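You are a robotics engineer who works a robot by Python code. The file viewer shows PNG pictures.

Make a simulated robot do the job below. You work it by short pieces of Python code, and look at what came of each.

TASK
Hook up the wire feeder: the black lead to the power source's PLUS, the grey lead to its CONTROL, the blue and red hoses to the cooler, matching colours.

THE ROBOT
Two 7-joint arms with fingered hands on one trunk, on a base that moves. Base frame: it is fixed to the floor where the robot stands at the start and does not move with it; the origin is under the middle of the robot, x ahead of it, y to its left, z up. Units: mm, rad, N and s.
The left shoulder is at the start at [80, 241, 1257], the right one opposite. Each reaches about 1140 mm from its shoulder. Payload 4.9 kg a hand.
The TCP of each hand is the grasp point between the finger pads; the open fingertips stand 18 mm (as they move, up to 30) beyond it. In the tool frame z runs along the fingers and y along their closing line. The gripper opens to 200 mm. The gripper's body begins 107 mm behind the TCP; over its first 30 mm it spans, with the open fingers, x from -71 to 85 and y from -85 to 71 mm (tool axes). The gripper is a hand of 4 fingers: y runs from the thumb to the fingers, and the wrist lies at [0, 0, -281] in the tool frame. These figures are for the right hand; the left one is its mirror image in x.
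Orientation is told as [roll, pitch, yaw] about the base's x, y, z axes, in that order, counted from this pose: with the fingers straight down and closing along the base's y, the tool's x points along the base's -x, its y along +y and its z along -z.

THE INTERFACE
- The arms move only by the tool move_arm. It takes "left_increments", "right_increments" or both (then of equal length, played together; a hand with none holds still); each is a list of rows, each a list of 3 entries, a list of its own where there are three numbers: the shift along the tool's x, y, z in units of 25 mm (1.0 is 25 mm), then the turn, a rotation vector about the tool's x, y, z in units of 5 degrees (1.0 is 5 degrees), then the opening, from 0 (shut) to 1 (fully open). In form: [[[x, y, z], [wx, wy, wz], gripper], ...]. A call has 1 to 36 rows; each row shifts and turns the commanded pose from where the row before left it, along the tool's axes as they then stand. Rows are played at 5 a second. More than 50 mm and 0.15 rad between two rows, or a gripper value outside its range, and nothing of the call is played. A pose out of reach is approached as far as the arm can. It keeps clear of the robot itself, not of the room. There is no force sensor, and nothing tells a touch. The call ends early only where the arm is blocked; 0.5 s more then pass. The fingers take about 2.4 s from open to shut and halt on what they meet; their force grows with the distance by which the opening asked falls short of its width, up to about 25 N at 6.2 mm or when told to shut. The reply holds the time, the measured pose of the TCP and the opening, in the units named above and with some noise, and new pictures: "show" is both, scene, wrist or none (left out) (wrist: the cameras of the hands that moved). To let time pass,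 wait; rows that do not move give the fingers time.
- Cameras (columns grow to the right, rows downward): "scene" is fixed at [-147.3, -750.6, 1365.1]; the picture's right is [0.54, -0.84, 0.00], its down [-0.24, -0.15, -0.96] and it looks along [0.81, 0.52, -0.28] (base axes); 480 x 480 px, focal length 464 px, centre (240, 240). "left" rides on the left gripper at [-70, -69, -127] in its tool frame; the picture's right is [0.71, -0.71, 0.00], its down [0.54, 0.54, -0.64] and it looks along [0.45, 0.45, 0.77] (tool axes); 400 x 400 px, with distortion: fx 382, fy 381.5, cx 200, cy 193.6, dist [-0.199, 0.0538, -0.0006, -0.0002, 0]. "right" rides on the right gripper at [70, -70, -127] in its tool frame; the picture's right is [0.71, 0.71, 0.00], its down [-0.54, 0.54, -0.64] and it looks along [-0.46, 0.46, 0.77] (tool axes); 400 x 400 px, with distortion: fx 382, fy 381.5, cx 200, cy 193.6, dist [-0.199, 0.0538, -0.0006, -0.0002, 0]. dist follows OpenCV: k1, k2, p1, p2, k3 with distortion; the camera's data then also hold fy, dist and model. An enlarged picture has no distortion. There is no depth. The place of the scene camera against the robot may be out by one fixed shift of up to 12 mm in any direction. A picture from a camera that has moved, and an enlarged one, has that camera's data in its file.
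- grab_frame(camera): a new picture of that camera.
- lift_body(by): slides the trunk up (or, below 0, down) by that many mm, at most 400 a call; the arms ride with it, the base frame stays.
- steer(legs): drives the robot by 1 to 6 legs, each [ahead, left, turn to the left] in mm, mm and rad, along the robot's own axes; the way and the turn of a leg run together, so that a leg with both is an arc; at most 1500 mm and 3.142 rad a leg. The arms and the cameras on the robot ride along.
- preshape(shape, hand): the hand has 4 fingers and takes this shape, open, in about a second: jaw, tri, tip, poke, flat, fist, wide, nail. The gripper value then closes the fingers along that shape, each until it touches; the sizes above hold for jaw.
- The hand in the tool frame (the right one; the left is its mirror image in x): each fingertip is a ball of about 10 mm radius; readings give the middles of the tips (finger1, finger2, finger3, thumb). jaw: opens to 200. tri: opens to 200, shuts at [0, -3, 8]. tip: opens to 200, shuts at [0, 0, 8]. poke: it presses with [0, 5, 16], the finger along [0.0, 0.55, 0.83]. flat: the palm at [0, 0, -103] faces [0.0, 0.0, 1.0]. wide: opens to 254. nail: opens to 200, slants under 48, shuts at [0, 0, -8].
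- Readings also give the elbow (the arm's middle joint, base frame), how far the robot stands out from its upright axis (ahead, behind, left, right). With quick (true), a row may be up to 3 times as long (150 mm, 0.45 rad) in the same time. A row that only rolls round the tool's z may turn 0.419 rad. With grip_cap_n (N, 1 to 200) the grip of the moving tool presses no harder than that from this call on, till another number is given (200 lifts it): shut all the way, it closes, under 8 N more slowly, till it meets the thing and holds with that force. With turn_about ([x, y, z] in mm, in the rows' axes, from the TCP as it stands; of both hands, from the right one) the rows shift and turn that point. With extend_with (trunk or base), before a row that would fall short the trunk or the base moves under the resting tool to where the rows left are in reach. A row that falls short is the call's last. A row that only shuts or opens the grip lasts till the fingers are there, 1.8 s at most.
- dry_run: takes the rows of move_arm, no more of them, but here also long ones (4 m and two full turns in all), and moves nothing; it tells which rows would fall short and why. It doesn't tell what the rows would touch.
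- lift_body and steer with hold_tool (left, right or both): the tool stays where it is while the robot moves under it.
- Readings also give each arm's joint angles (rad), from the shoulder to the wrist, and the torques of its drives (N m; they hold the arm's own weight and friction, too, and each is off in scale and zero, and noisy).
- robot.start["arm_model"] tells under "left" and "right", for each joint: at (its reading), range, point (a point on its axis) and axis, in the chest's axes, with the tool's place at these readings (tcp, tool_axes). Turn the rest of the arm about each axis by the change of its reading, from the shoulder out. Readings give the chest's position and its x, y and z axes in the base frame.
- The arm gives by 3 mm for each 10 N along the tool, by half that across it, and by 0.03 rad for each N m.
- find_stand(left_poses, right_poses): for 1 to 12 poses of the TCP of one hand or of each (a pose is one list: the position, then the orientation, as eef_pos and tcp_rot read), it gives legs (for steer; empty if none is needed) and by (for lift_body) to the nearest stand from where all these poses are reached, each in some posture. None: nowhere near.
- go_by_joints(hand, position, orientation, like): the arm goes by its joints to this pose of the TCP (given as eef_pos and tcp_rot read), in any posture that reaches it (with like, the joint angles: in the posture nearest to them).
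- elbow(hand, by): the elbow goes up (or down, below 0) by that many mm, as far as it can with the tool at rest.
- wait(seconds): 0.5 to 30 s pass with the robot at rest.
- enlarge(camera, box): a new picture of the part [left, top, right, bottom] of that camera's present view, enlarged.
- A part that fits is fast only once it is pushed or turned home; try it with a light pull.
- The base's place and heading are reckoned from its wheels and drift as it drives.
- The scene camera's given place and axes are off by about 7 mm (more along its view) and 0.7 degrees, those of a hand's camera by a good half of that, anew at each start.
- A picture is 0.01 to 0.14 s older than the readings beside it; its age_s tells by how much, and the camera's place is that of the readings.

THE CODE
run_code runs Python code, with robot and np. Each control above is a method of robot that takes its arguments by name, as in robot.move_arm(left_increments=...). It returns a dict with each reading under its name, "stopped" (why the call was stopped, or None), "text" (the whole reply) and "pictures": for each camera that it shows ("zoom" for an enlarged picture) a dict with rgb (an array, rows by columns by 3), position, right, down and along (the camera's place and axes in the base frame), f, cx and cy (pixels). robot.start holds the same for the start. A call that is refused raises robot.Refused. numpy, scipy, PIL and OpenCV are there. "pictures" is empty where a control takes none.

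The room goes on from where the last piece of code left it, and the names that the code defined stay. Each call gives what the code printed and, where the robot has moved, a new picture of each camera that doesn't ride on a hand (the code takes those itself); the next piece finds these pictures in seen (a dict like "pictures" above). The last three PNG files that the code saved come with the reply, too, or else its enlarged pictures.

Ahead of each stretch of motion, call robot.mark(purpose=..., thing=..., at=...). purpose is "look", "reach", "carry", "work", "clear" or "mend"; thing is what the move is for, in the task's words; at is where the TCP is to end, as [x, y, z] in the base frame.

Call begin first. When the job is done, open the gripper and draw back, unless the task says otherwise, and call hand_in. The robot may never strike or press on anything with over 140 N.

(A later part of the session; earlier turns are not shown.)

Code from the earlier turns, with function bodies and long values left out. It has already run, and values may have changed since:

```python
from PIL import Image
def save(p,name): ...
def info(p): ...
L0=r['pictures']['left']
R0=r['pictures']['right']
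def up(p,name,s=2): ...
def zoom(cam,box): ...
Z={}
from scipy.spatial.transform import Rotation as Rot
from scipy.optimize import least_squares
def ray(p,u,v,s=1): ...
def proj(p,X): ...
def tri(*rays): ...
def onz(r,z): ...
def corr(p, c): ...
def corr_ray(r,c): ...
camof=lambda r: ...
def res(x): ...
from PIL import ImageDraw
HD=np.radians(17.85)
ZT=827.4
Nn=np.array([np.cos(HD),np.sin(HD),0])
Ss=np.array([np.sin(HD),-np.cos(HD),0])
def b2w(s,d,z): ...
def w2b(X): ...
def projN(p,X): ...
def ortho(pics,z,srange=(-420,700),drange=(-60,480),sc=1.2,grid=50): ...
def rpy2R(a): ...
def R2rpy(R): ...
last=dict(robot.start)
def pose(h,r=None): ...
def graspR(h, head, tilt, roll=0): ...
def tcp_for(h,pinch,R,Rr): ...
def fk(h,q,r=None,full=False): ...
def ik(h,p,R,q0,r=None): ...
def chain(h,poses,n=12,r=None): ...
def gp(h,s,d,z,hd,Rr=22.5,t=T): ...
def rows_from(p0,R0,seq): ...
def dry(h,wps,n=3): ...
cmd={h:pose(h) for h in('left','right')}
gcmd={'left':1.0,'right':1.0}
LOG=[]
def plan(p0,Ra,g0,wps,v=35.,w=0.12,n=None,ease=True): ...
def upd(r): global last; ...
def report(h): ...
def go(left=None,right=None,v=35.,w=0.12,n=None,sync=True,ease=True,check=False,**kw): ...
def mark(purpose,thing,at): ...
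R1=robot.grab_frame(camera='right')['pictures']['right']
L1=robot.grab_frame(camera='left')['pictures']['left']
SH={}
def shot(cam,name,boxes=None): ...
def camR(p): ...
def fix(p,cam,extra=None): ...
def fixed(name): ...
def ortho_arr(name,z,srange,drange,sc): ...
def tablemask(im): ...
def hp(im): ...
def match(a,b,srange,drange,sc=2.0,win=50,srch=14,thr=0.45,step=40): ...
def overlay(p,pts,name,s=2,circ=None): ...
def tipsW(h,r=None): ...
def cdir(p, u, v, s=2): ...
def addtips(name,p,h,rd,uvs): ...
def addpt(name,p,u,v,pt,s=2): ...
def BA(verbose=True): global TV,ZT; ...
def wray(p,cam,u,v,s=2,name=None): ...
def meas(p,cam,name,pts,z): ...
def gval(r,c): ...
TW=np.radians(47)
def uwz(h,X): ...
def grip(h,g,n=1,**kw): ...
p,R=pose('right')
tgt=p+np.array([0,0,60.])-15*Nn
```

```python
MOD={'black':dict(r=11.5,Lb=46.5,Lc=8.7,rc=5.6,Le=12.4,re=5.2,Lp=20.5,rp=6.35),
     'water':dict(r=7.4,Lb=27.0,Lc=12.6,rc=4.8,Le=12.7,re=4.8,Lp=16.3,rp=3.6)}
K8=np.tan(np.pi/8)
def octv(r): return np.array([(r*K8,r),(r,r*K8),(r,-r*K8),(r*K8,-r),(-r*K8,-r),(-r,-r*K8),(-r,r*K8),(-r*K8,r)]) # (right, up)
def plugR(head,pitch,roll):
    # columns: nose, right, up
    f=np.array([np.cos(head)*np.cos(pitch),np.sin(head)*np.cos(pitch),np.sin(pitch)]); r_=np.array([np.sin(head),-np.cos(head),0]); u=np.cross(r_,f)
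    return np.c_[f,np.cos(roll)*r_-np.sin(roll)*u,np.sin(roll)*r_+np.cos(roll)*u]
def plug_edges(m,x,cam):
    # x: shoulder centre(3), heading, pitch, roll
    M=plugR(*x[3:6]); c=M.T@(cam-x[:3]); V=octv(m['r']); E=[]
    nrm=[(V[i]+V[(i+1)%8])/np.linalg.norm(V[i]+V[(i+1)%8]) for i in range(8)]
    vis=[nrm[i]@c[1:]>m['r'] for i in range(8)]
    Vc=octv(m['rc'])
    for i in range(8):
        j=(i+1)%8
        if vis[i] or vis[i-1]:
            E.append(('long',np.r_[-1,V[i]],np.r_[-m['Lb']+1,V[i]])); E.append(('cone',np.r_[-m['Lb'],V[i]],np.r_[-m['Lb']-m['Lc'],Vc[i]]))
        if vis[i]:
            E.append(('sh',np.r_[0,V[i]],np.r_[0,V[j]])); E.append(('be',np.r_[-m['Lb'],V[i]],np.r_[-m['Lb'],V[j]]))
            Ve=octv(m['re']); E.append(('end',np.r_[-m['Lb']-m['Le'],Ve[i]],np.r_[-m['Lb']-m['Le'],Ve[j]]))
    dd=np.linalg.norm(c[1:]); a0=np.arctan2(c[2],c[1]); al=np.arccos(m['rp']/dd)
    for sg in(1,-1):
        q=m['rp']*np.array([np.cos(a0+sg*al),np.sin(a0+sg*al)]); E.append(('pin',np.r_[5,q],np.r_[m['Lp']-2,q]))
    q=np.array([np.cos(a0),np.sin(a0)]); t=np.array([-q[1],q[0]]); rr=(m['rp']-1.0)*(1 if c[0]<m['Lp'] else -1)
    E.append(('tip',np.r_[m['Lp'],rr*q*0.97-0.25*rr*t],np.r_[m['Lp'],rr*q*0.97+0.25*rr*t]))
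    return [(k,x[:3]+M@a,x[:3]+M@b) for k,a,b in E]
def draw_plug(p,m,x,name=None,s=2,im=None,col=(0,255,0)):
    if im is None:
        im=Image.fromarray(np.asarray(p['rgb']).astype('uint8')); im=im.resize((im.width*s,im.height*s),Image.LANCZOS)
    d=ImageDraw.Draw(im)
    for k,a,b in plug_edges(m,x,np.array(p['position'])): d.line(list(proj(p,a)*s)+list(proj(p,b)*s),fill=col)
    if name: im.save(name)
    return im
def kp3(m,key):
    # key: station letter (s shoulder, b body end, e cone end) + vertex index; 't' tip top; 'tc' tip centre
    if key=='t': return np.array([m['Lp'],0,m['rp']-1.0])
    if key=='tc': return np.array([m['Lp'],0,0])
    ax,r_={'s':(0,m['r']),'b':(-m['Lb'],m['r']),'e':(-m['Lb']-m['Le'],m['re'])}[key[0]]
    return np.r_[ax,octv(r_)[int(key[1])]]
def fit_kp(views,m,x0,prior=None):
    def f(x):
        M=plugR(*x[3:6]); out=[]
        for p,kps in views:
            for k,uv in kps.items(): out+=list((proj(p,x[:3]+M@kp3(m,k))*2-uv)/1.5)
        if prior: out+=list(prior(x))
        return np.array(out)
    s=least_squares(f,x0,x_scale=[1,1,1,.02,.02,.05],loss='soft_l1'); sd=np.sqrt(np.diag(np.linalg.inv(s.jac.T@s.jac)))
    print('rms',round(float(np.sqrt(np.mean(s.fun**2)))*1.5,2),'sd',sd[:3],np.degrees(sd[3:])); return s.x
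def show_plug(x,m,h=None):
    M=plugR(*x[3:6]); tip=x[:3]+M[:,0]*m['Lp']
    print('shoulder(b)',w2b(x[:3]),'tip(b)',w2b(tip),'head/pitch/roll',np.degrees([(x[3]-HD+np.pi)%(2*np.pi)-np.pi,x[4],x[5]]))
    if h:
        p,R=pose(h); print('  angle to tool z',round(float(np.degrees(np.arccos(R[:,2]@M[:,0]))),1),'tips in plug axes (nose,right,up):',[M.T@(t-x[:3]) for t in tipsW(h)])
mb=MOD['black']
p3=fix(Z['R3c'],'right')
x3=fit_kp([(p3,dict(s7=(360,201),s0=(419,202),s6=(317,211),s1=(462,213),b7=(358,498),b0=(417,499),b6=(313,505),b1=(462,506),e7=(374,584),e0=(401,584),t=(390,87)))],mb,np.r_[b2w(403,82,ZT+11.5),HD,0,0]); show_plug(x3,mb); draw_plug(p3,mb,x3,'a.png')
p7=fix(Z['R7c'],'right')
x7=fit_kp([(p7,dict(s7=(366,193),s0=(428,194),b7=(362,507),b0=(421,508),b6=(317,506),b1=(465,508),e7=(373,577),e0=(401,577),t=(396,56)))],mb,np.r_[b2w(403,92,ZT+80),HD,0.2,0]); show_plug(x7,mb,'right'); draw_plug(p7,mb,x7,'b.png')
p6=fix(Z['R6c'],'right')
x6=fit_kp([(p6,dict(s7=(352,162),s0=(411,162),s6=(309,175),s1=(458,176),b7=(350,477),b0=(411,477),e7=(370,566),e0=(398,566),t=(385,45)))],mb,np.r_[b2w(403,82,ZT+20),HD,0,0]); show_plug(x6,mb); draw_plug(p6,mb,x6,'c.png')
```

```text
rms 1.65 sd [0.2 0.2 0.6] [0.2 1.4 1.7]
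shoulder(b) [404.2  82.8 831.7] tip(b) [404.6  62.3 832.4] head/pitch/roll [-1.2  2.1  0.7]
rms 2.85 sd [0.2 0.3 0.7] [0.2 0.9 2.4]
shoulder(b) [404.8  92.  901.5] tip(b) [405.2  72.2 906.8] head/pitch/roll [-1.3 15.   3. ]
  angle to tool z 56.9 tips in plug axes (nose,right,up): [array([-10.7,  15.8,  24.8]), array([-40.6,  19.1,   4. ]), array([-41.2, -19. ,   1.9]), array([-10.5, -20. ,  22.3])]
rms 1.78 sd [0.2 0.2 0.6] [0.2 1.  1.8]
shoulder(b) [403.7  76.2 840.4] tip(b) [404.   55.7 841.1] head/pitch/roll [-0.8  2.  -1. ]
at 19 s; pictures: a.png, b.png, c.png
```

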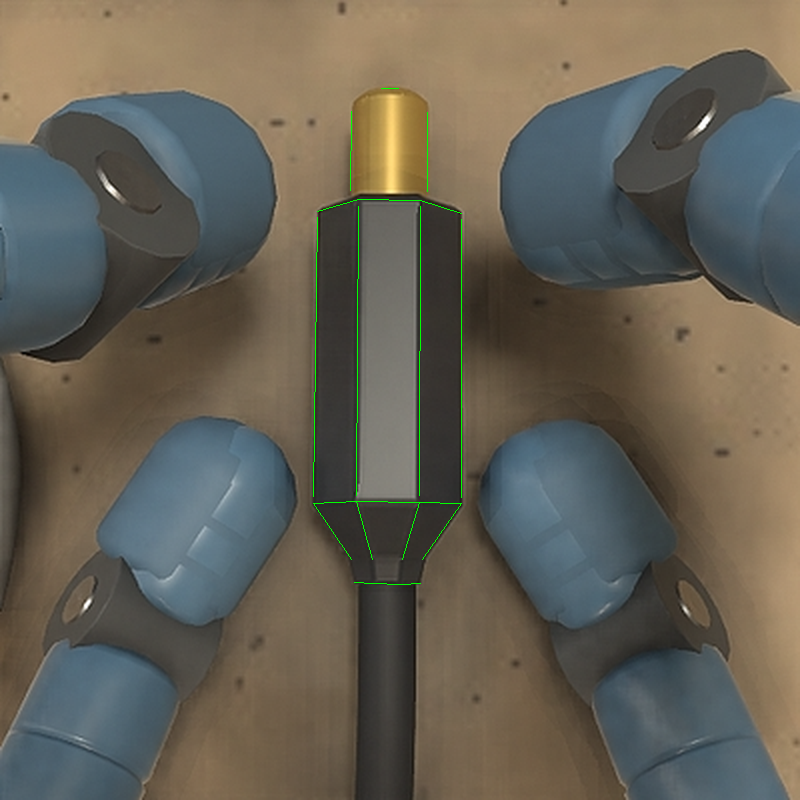

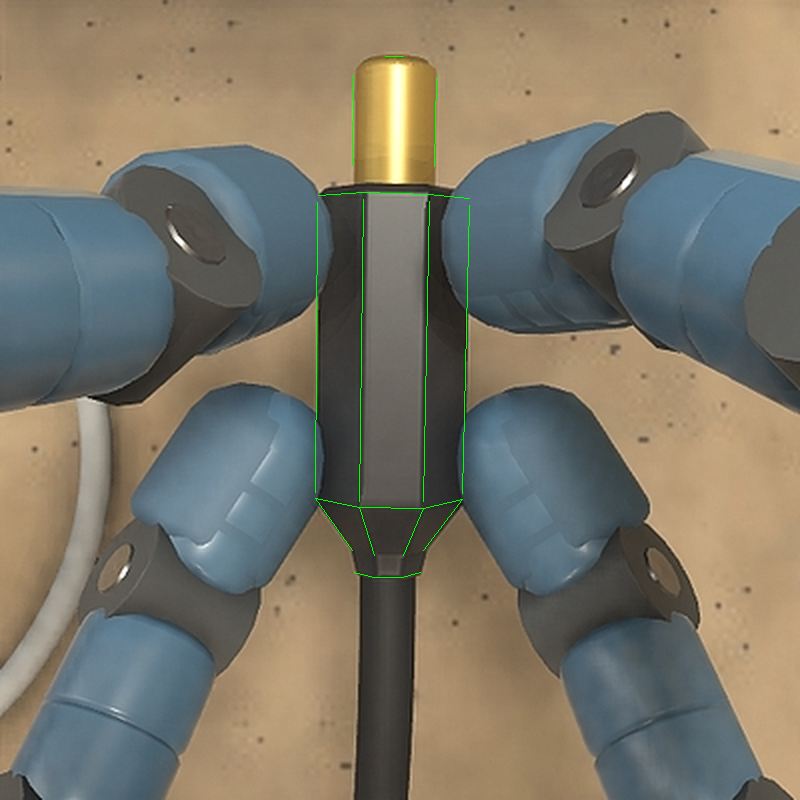

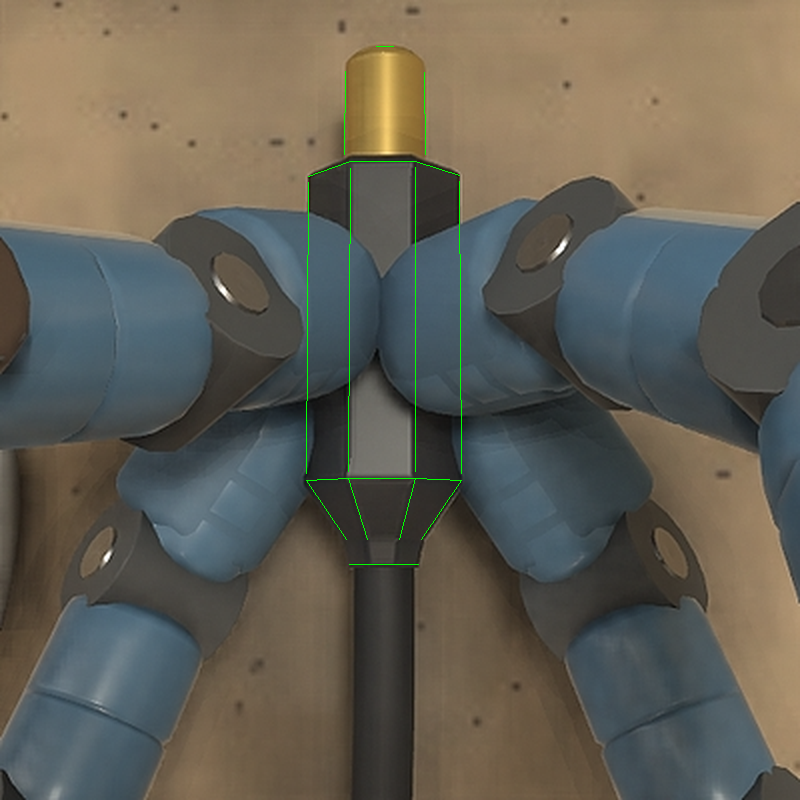

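```python
grip('right',0.04,3,grip_cap_n=5)
print([uwz('right',t) for t in tipsW('right')])
r=robot.wait(seconds=0.5); upd(r); report('right'); print([uwz('right',t) for t in tipsW('right')])
Z['R8c']=zoom('right',[70,60,330,320]); overlay(fix(Z['R8c'],'right'),tipsW('right'),'a.png',circ=8)
Z['s_rh']=zoom('scene',[315,260,425,370]); up(Z['s_rh'],'b.png')
```

```text
right tcp(b) [404.9 126.4 915.8] err(s,d,z) [0.9 0.2 2.2] rot err [-0.02 -0.04  0.26] grip 30.0 
  tips [[17.0, -0.1, 4.9], [3.1, 23.6, 7.3], [-24.1, -3.5, 7.1], [-0.3, -20.1, 6.2]] 
  q [-0.319, 1.333, 1.663, 1.592, 2.655, 1.531, -2.436] tau [0.97, 44.76, -11.69, 4.87, 2.73, -0.19, -0.3] elbow(b) [ -12.4  365.6 1151.1]
t 24.5 None []
[array([12.1, 12. ,  4.9]), array([-14.5,  18.9,   7.3]), array([-14.6, -19.5,   7.1]), array([ 14. , -14.4,   6.2])]
right tcp(b) [404.9 126.5 915.9] err(s,d,z) [0.9 0.3 2.3] rot err [-0.02 -0.04  0.26] grip 30.0 
  tips [[17.0, -0.1, 4.9], [3.1, 23.6, 7.3], [-24.1, -3.5, 7.1], [-0.3, -20.1, 6.2]] 
  q [-0.319, 1.333, 1.663, 1.592, 2.655, 1.531, -2.436] tau [1.14, 45.02, -11.52, 4.62, 2.78, -0.26, -0.32] elbow(b) [ -12.4  365.6 1151.1]
[array([12.1, 12. ,  4.9]), array([-14.5,  18.9,   7.3]), array([-14.6, -19.5,   7.1]), array([ 14. , -14.4,   6.2])]
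at 26 s; pictures: scene, a.png, b.png
```

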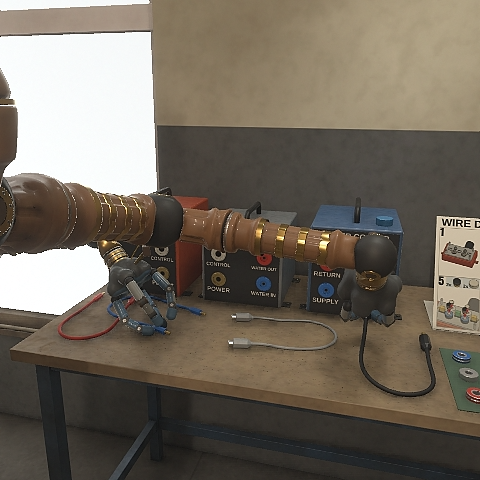

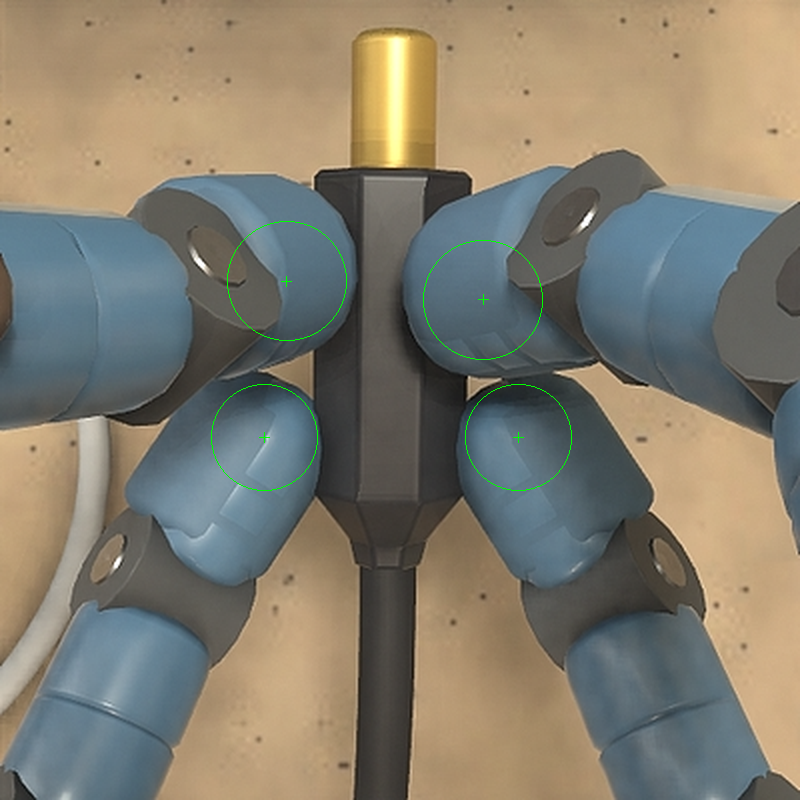

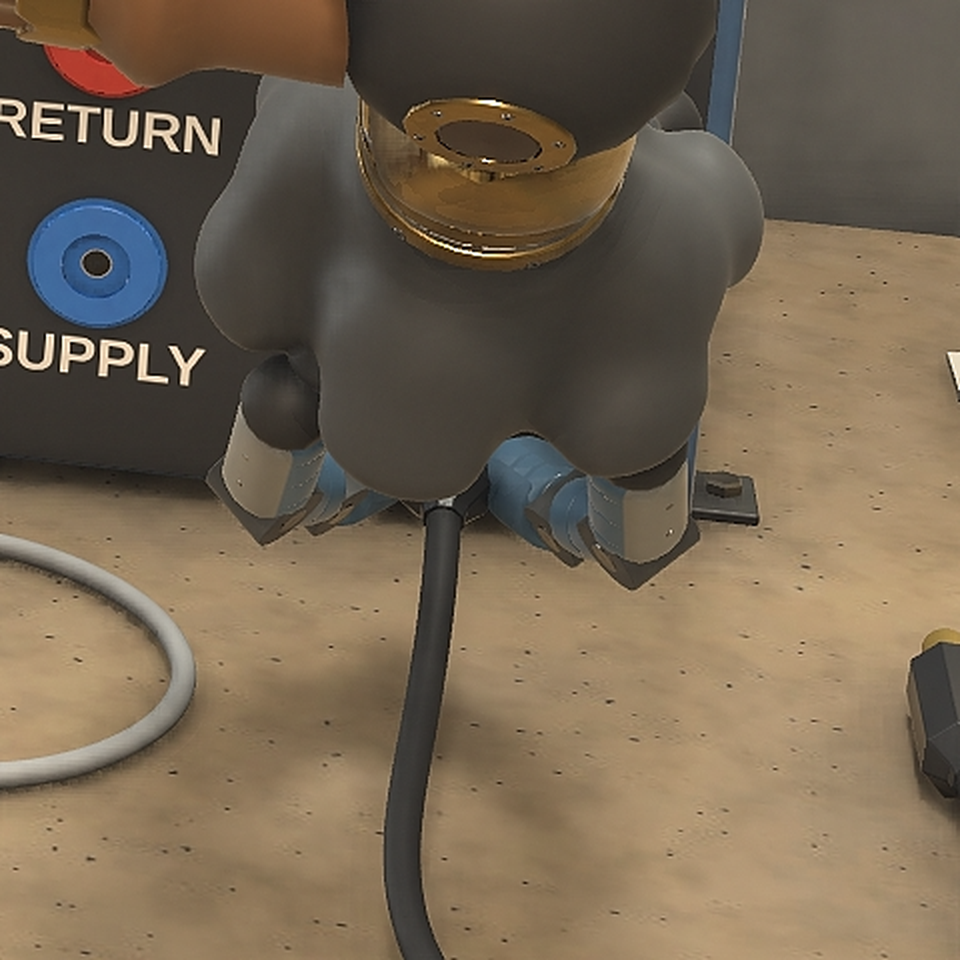

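```python
p8=fix(Z['R8c'],'right')
x8=fit_kp([(p8,dict(s7=(361,177),s0=(426,178),s6=(315,177),s1=(472,179),b7=(358,497),b0=(418,498),e7=(371,567),e0=(400,567),t=(394,29)))],mb,x7); show_plug(x8,mb,'right')
grip('right',0.04,1,grip_cap_n=12)
print([uwz('right',t) for t in tipsW('right')])
Z['R9c']=zoom('right',[70,50,330,310]); overlay(fix(Z['R9c'],'right'),tipsW('right'),'a.png',circ=8)
```

```text
rms 1.3 sd [0.2 0.3 1. ] [0.2 1.1 2. ]
shoulder(b) [404.9  92.6 906.9] tip(b) [405.4  73.1 913.4] head/pitch/roll [-1.5 18.4  1. ]
  angle to tool z 60.3 tips in plug axes (nose,right,up): [array([-16.3,  12.3,  21.1]), array([-38.1,  19.7,   6. ]), array([-38.7, -18.7,   5.6]), array([-14.3, -14.1,  20.6])]
right tcp(b) [404.8 126.5 915.9] err(s,d,z) [0.8 0.3 2.3] rot err [-0.02 -0.04  0.26] grip 29.2 
  tips [[14.3, 0.0, 2.4], [5.6, 19.6, 6.3], [-21.7, -5.2, 6.4], [0.0, -15.7, 3.5]] 
  q [-0.319, 1.333, 1.663, 1.592, 2.655, 1.529, -2.436] tau [1.04, 45.38, -11.4, 4.81, 2.82, -0.28, -0.33] elbow(b) [ -12.4  365.6 1151.1]
t 28.5 None []
[array([10.1, 10.1,  2.4]), array([-9.9, 17.8,  6.3]), array([-11.7, -19. ,   6.4]), array([ 11.1, -11.1,   3.5])]
at 28 s; pictures: scene, a.png
```

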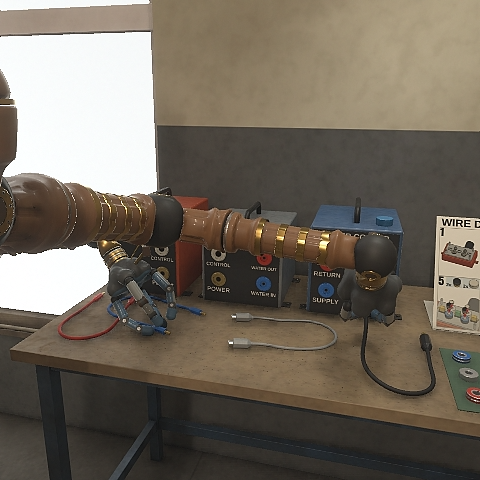

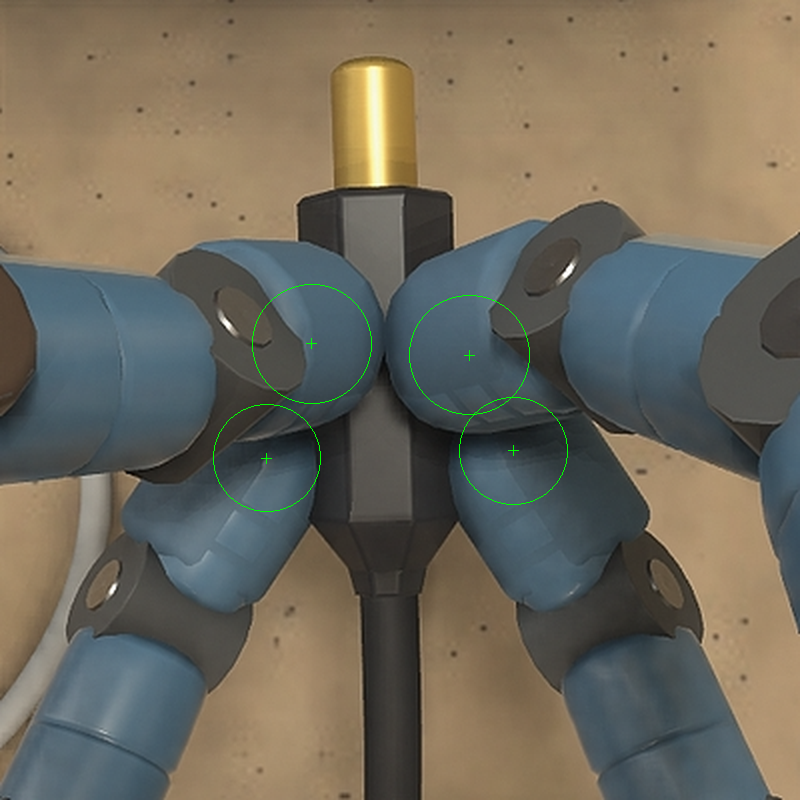

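```python
p9=fix(Z['R9c'],'right')
x9=fit_kp([(p9,dict(s7=(344,195),s0=(408,193),s6=(299,203),s1=(454,199),b7=(351,522),b0=(412,521),e7=(376,596),e0=(404,595),t=(371,57)))],mb,x8); show_plug(x9,mb,'right'); draw_plug(p9,mb,x9,'a.png')
Z['s_rh']=zoom('scene',[335,285,400,350]); q=fix(Z['s_rh'],'scene'); draw_plug(q,mb,x9,'b.png')
overlay(q,tipsW('right'),'c.png',circ=10)
```

```text
rms 1.65 sd [0.1 0.2 0.5] [0.2 0.8 1.6]
shoulder(b) [402.7  91.2 906.5] tip(b) [402.2  71.3 911.1] head/pitch/roll [ 1.4 13.1 -2.7]
  angle to tool z 55.1 tips in plug axes (nose,right,up): [array([-23. ,  12.6,  20.5]), array([-37.4,  19.3,   5.6]), array([-37.5, -17.6,   5.9]), array([-20.7,  -8.5,  21. ])]
at 28 s; pictures: a.png, b.png, c.png
```

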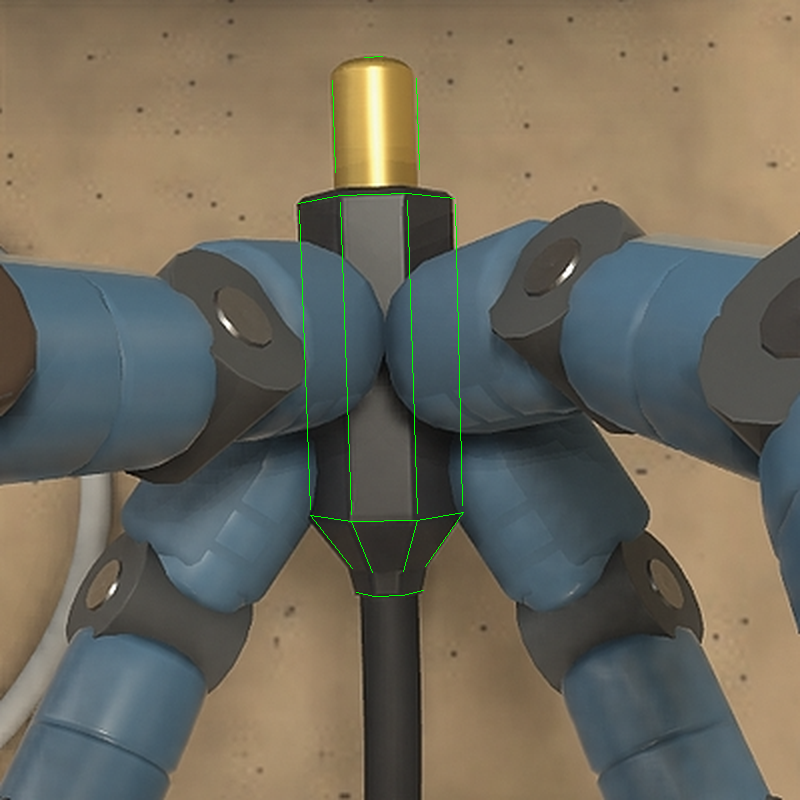

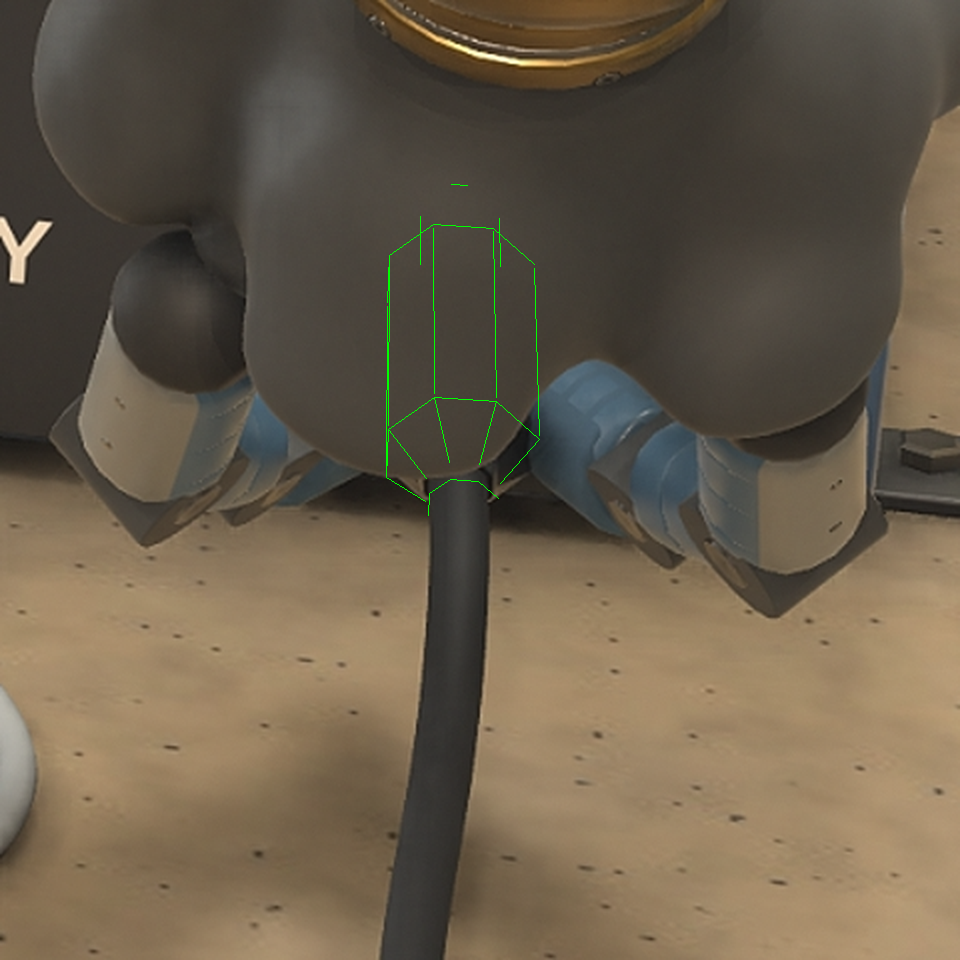

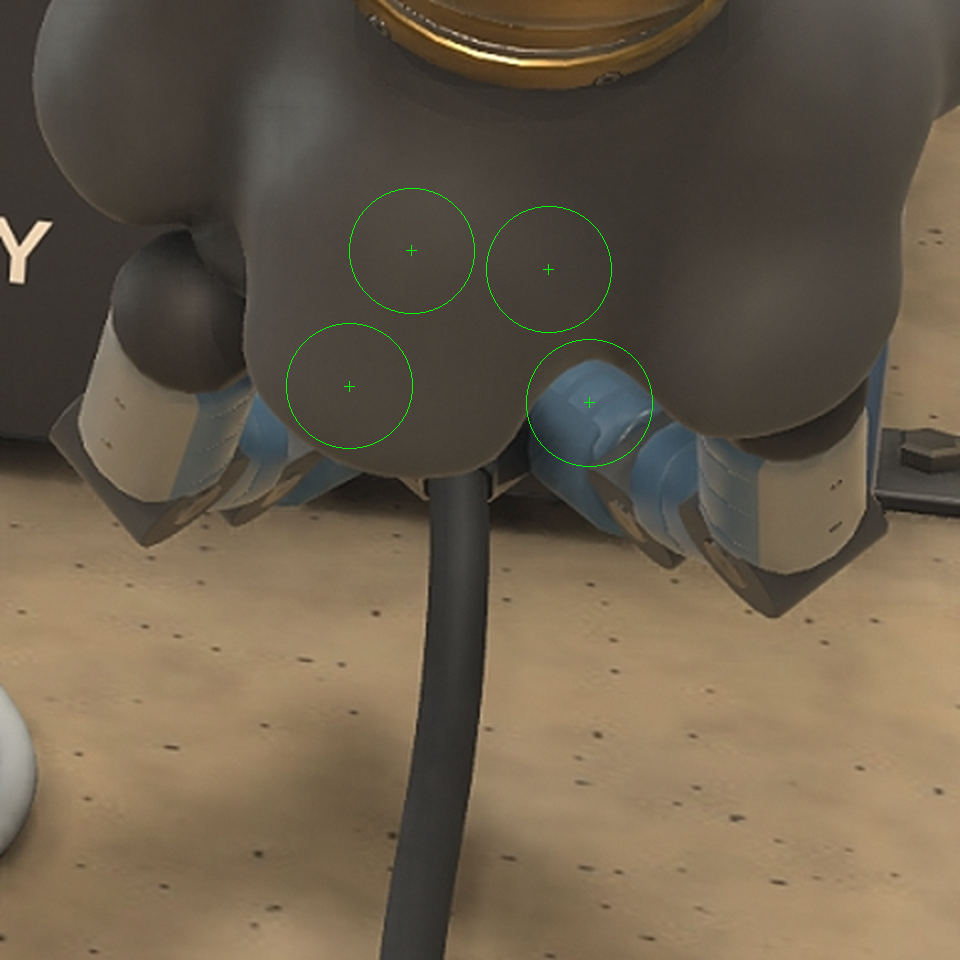

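```python
p,R=pose('left'); tgt=p+np.array([0,0,-4.0])
mark('reach','blue hose plug',tgt)
r=go(left=[(tgt,cmd['left'][1],None)],n=1)
print([w2b(t)-[0,0,ZT] for t in tipsW('left')])
grip('left',0.0,2,grip_cap_n=4)
print([w2b(t)-[0,0,ZT] for t in tipsW('left')]); print([uwz('left',t) for t in tipsW('left')])
Z['L4c']=zoom('left',[100,70,300,270]); overlay(fix(Z['L4c'],'left'),tipsW('left'),'a.png',circ=8)
Z['s_lh4']=zoom('scene',[115,290,185,360]); overlay(fix(Z['s_lh4'],'scene'),tipsW('left'),'b.png',circ=10)
```

```text
left tcp(b) [-91.6 204.5 849.5] err(s,d,z) [0.5 0.6 2.1] rot err [0.16 0.06 0.  ] grip 37.1 
  tips [[-28.3, 0.7, 7.9], [-1.2, 27.3, 6.2], [27.2, -1.1, 8.0], [0.2, -27.9, 8.3]] 
  q [0.848, 1.023, -1.602, 1.81, -1.569, 1.037, -1.573] tau [2.47, 29.3, 10.4, 0.35, 0.0, 0.94, 0.01] elbow(b) [-667.2  304.2 1027.2]
t 29.2 1 rows []
[array([-66.7, 191.6,  38. ]), array([-92.5, 182.8,  11.5]), array([-104.7,  221.1,   10.3]), array([-79.9, 229.7,  37.9])]
left tcp(b) [-91.7 204.9 844. ] err(s,d,z) [ 0.4  1.  -3.4] rot err [0.11 0.17 0.06] grip 6.2 
  tips [[-10.1, 3.1, 9.4], [-2.4, 19.3, 7.4], [18.6, -1.7, 7.2], [-0.8, -8.4, 7.2]] 
  q [0.85, 1.018, -1.607, 1.806, -1.571, 1.033, -1.576] tau [3.11, 30.93, 19.19, 1.79, 1.23, -0.15, 0.11] elbow(b) [-670.1  304.3 1023. ]
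t 31.4 None []
[array([-78.9, 199.5,  20.9]), array([-89.2, 189.5,   9.9]), array([-99.3, 217.4,  10.1]), array([-84.4, 213.2,  23.6])]
[array([ 4.9, -9.3,  9.4]), array([-12. , -15.3,   7.4]), array([-12. ,  14.4,   7.2]), array([6.5, 5.4, 7.2])]
at 31 s; pictures: scene, a.png, b.png
```

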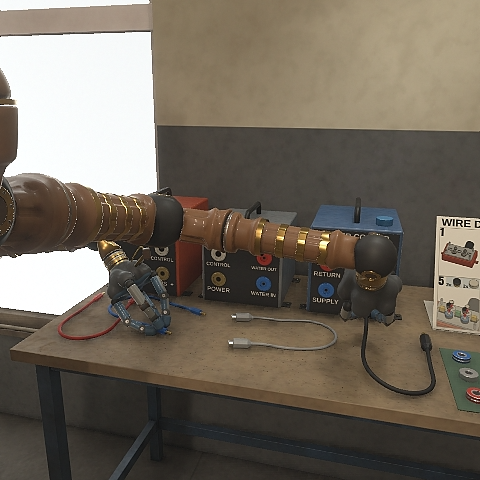

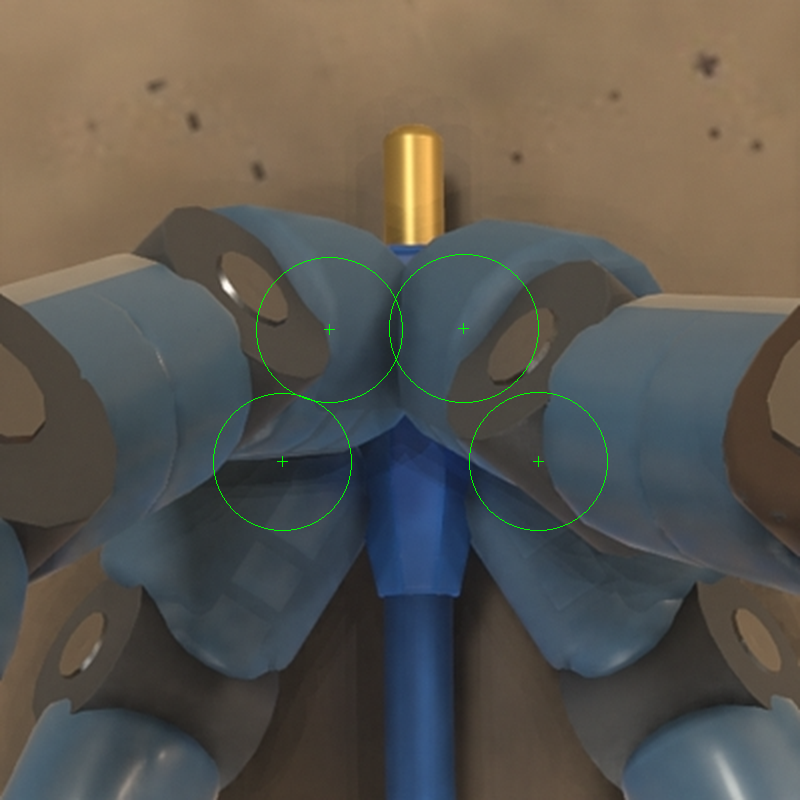

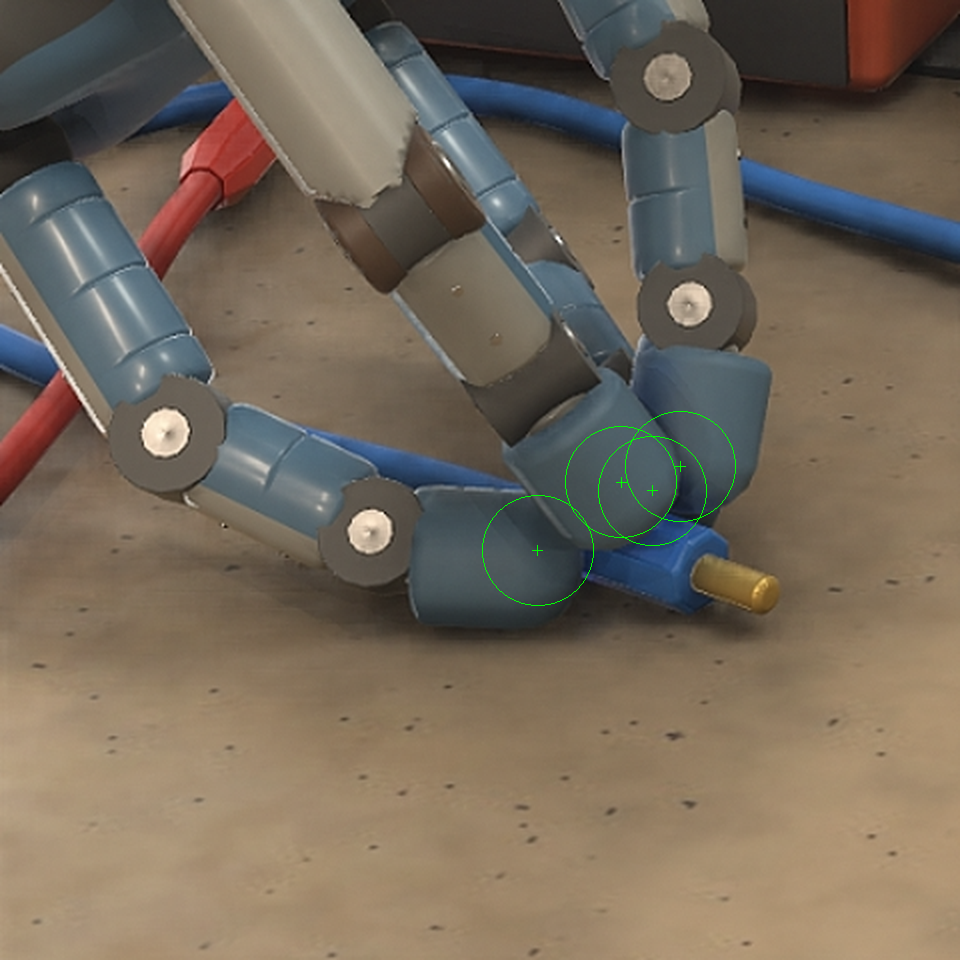

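```python
p,R=pose('left'); tgt=p+np.array([0,0,45.])+15*Ss+5*(-Nn)
mark('carry','blue hose',tgt)
r=go(left=[(tgt,cmd['left'][1],None)],v=14)
print([uwz('left',t) for t in tipsW('left')])
Z['L5c']=zoom('left',[100,70,300,270]); overlay(fix(Z['L5c'],'left'),tipsW('left'),'a.png',circ=8)
Z['s_lh5']=zoom('scene',[120,270,190,340]); overlay(fix(Z['s_lh5'],'scene'),tipsW('left'),'b.png',circ=10)
```

```text
left tcp(b) [-77.7 210.6 890.8] err(s,d,z) [-1.   0.8  1.8] rot err [ 0.07  0.2  -0.03] grip 0.0 
  tips [[-11.9, 1.9, 11.7], [0.2, 16.1, 9.0], [16.1, -0.2, 8.1], [0.1, -8.8, 9.9]] 
  q [0.808, 1.072, -1.559, 1.85, -1.557, 1.047, -1.485] tau [3.68, 31.71, 21.66, 1.49, 1.22, -0.52, 0.09] elbow(b) [-660.6  284.5 1049.2]
t 33.1 6 rows []
[array([ 7.1, -9.8, 11.7]), array([-11.5, -11.2,   9. ]), array([-11.2,  11.5,   8.1]), array([6.2, 6.3, 9.9])]
at 33 s; pictures: scene, a.png, b.png
```

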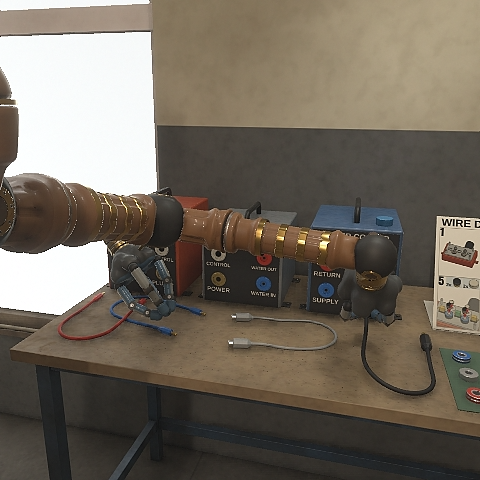

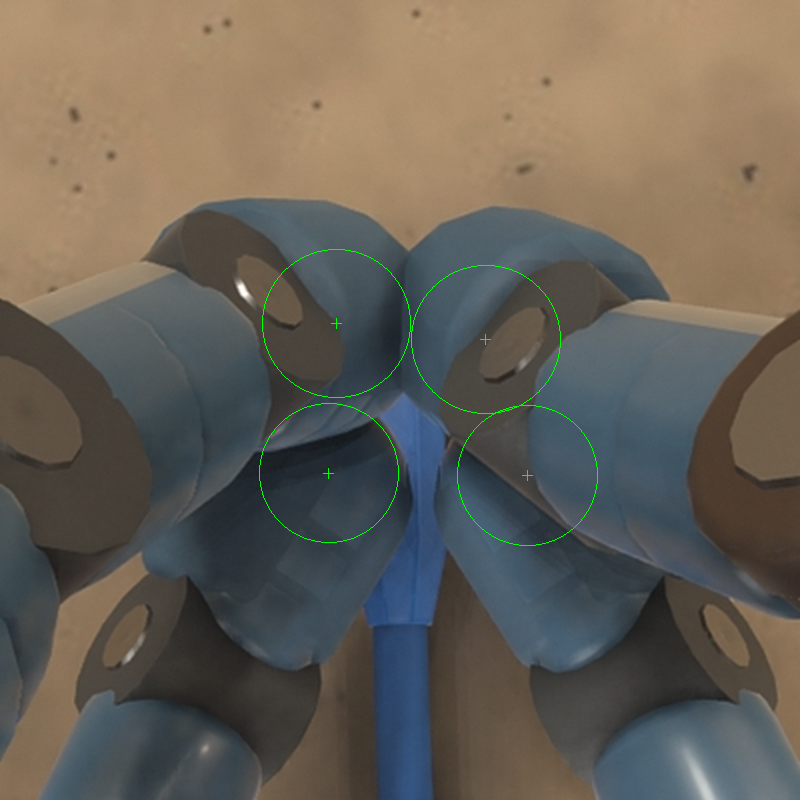

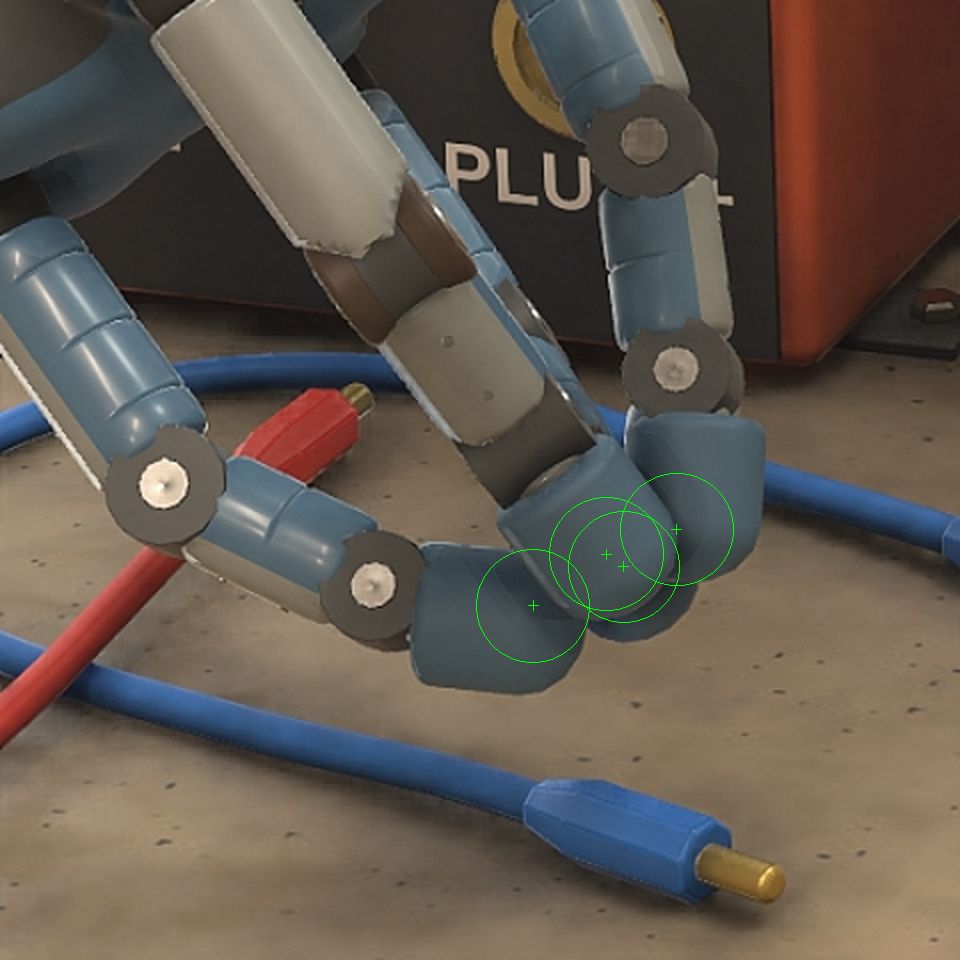

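```python
def tool_of(p,h):
    # tool pose that belongs to a picture (from the nominal mount)
    pt,Rt=MOUNT[h]; R=camR(p)@Rt.T; return np.array(p['position'])-R@pt,R
MOUNT={}
for h,pp in(('left',L0),('right',R0)):
    p,R=pose(h,robot.start); MOUNT[h]=(R.T@(np.array(pp['position'])-p),R.T@camR(pp)); print(h,MOUNT[h][0])
print(tool_of(Z['L5c'],'left')[0]-pose('left')[0], tool_of(Z['R9c'],'right')[0]-pose('right')[0])
m=meas(Z['s_lh5'],'scene',None,dict(tip=((781,883),0),rear=((527,800),0)),ZT+7.4); print(m)
m=meas(Z['L5c'],'left',None,dict(rear=((399,625),4.7),hose=((404,790),4)),ZT+7.4); print(m)
lt=gp('left',-94.5,205.3,ZT+10.8+12,-109.6,15,TW)
mark('mend','blue hose plug',lt[0])
seq=plan(*pose('left'),0.14,[(*lt,0.14)],v=14); r=robot.move_arm(left_increments=rows_from(*pose('left'),seq)); upd(r); cmd['left']=seq[-1][:2]; gcmd['left']=0.14; report('left')
Z['L6c']=zoom('left',[100,70,300,270]); overlay(fix(Z['L6c'],'left'),tipsW('left'),'a.png',circ=8)
```

```text
left [ -68.7  -70.2 -126.5]
right [  68.4  -70.3 -128.2]
[ 1.6 -1.6 -0.8] [ 1.1  0.8 -1.9]
{'tip': array([-38.7, 218.3, 827.7]), 'rear': array([-95.6, 200.7, 827.7])}
{'rear': array([-92.7, 201.8, 832.4]), 'hose': array([-114.8,  194.5,  831.7])}
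left tcp(b) [-89.6 206.2 857.4] err(s,d,z) [ 0.8 -0.6 -2.1] rot err [ 0.1   0.24 -0.03] grip 27.7 
  tips [[-23.9, -0.2, 7.2], [0.1, 24.4, 7.4], [23.7, 0.0, 8.0], [0.6, -23.4, 8.0]] 
  q [0.843, 1.035, -1.597, 1.82, -1.562, 1.035, -1.555] tau [2.97, 32.8, 21.35, 1.95, 1.0, -0.42, 0.12] elbow(b) [-669.6  296.7 1029.9]
at 34 s; pictures: scene, a.png
```

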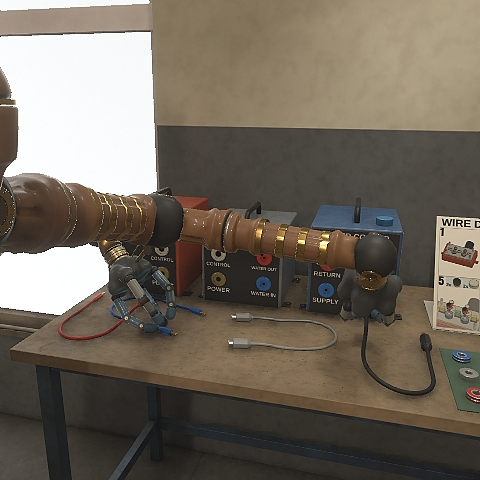

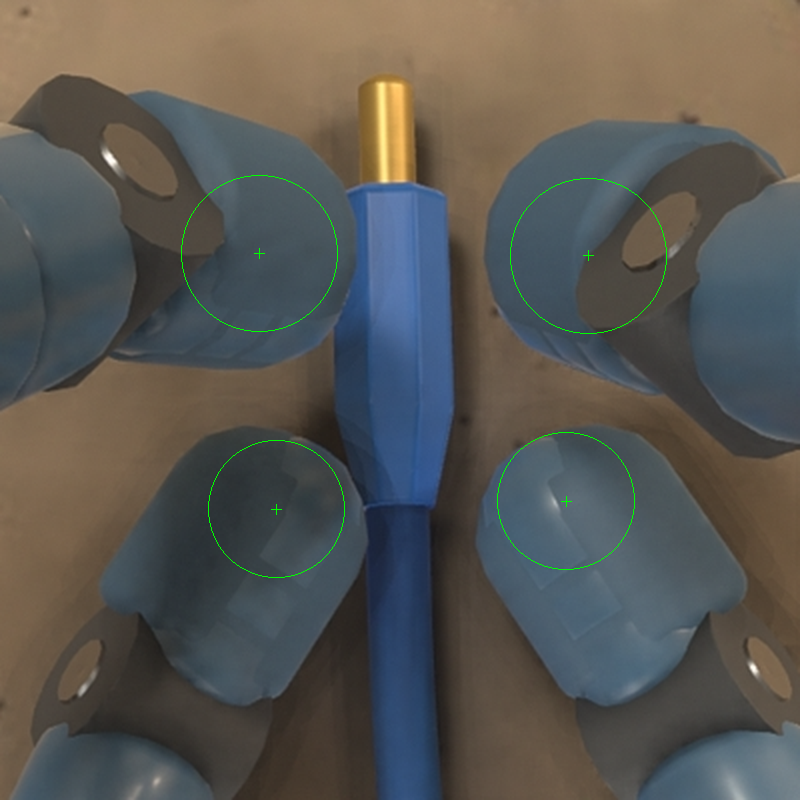

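```python
for h,lst in(('left',[(L0,robot.start),(L1,SH['L1']['read']),(Z['L2c'],SH['L2']['read']),(Z['L3c'],LOG[2]),(Z['L5c'],LOG[-1]),(Z['L6c'],last)]),('right',[(R0,robot.start),(R1,SH['R1']['read']),(Z['R2c'],SH['R2']['read']),(Z['R3c'],LOG[2]),(Z['R7c'],LOG[4]),(Z['R9c'],last)])):
    A=[];B=[]
    for pp,rd in lst:
        p,R=pose(h,rd); A.append(R.T@(np.array(pp['position'])-p)); B.append(R.T@camR(pp))
    Rm=Rot.from_matrix(np.array(B)).mean(); print(h,np.array(A),np.degrees((Rot.from_matrix(np.array(B))*Rm.inv()).as_rotvec()).round(2).tolist())
    MOUNT[h]=(np.mean(A,0),Rm.as_matrix()); print(MOUNT[h][0])
mw=MOD['water']
m=meas(Z['L6c'],'left',None,dict(s7=((367,194),7.4),s0=((416,190),7.4),Lb=((335,414),3),Rb=((453,412),3),Rsh=((447,194),3),rear=((398,506),4.7),tip=((386,75),2.6)),ZT+7.4); print(m)
print([w2b(t)-[0,0,ZT] for t in tipsW('left')])
```

```text
left [[ -68.7  -70.2 -126.5]
 [ -71.5  -70.7 -126.6]
 [ -71.   -68.7 -126.1]
 [ -71.6  -69.9 -126.5]
 [ -70.7  -69.1 -124.7]
 [ -69.2  -69.4 -126.8]] [[-0.06, -0.09, -0.03], [-0.02, 0.14, -0.03], [0.01, 0.04, -0.01], [0.05, 0.02, 0.08], [0.02, 0.12, -0.05], [-0.0, -0.23, 0.05]]
[ -70.5  -69.7 -126.2]
right [[  68.4  -70.3 -128.2]
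 [  69.6  -70.4 -127.7]
 [  70.7  -70.9 -126.7]
 [  70.   -70.1 -126.7]
 [  70.4  -71.  -126.9]
 [  67.6  -70.1 -126.1]] [[-0.08, -0.08, -0.07], [0.11, -0.01, 0.06], [0.09, 0.05, 0.04], [0.05, -0.03, 0.02], [-0.06, 0.05, -0.02], [-0.1, 0.03, -0.03]]
[  69.5  -70.5 -127.1]
{'s7': array([-56. , 211.1, 835.1]), 's0': array([-57.5, 216.9, 835.1]), 'Lb': array([-79.9, 198.2, 830.7]), 'Rb': array([-84.6, 212.1, 830.7]), 'Rsh': array([-58. , 221. , 830.7]), 'rear': array([-93.6, 201.6, 832.4]), 'tip': array([-40.3, 219.1, 830.3])}
[array([-68. , 196. ,  44.6]), array([-89.9, 187.9,  19.3]), array([-100.5,  220.1,   19.5]), array([-79.4, 227.8,  43.5])]
at 34 s; pictures: none, as the robot has not moved
```

```python
MOUNT['left']=(np.array([-70.2,-69.4,-126.7]),MOUNT['left'][1]); MOUNT['right']=(np.array([69.8,-70.2,-127.0]),MOUNT['right'][1])
pose_read=pose
def pose(h,r=None):
    if r is not None: return pose_read(h,r)
    key=(h,last['time_s'])
    if key not in PC:
        pp=robot.grab_frame(camera=h)['pictures'][h]; PC[key]=tool_of(pp,h)
    return PC[key]
PC={}
lt=gp('left',-79.4,206.1,ZT+10.3,-108.2,15,TW)
up1=(lt[0]+[0,0,6.],lt[1],None)
r=go(left=[up1,(*lt,None)],n=4)
print([w2b(t)-[0,0,ZT] for t in tipsW('left')])
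Z['L7c']=zoom('left',[100,70,300,270]); overlay(fix(Z['L7c'],'left'),tipsW('left'),'a.png',circ=8)
```

```text
left tcp(b) [-77.  207.3 847.5] err(s,d,z) [-1.7 -0.2  0.5] rot err [-0.05 -0.16  0.  ] grip 28.0 
  tips [[-23.9, -0.2, 7.2], [0.0, 23.0, 7.2], [23.7, 0.0, 8.0], [0.6, -23.4, 8.0]] 
  q [0.822, 1.021, -1.6, 1.817, -1.606, 1.011, -1.517] tau [2.96, 30.32, 19.93, 2.19, 0.95, -0.38, 0.22] elbow(b) [-658.4  298.8 1023. ]
t 35.6 4 rows []
[array([-55.6, 196.6,  36.3]), array([-77.3, 189.9,  11.9]), array([-87.4, 221.3,  11. ]), array([-66.2, 228.6,  35.1])]
at 36 s; pictures: scene, a.png
```

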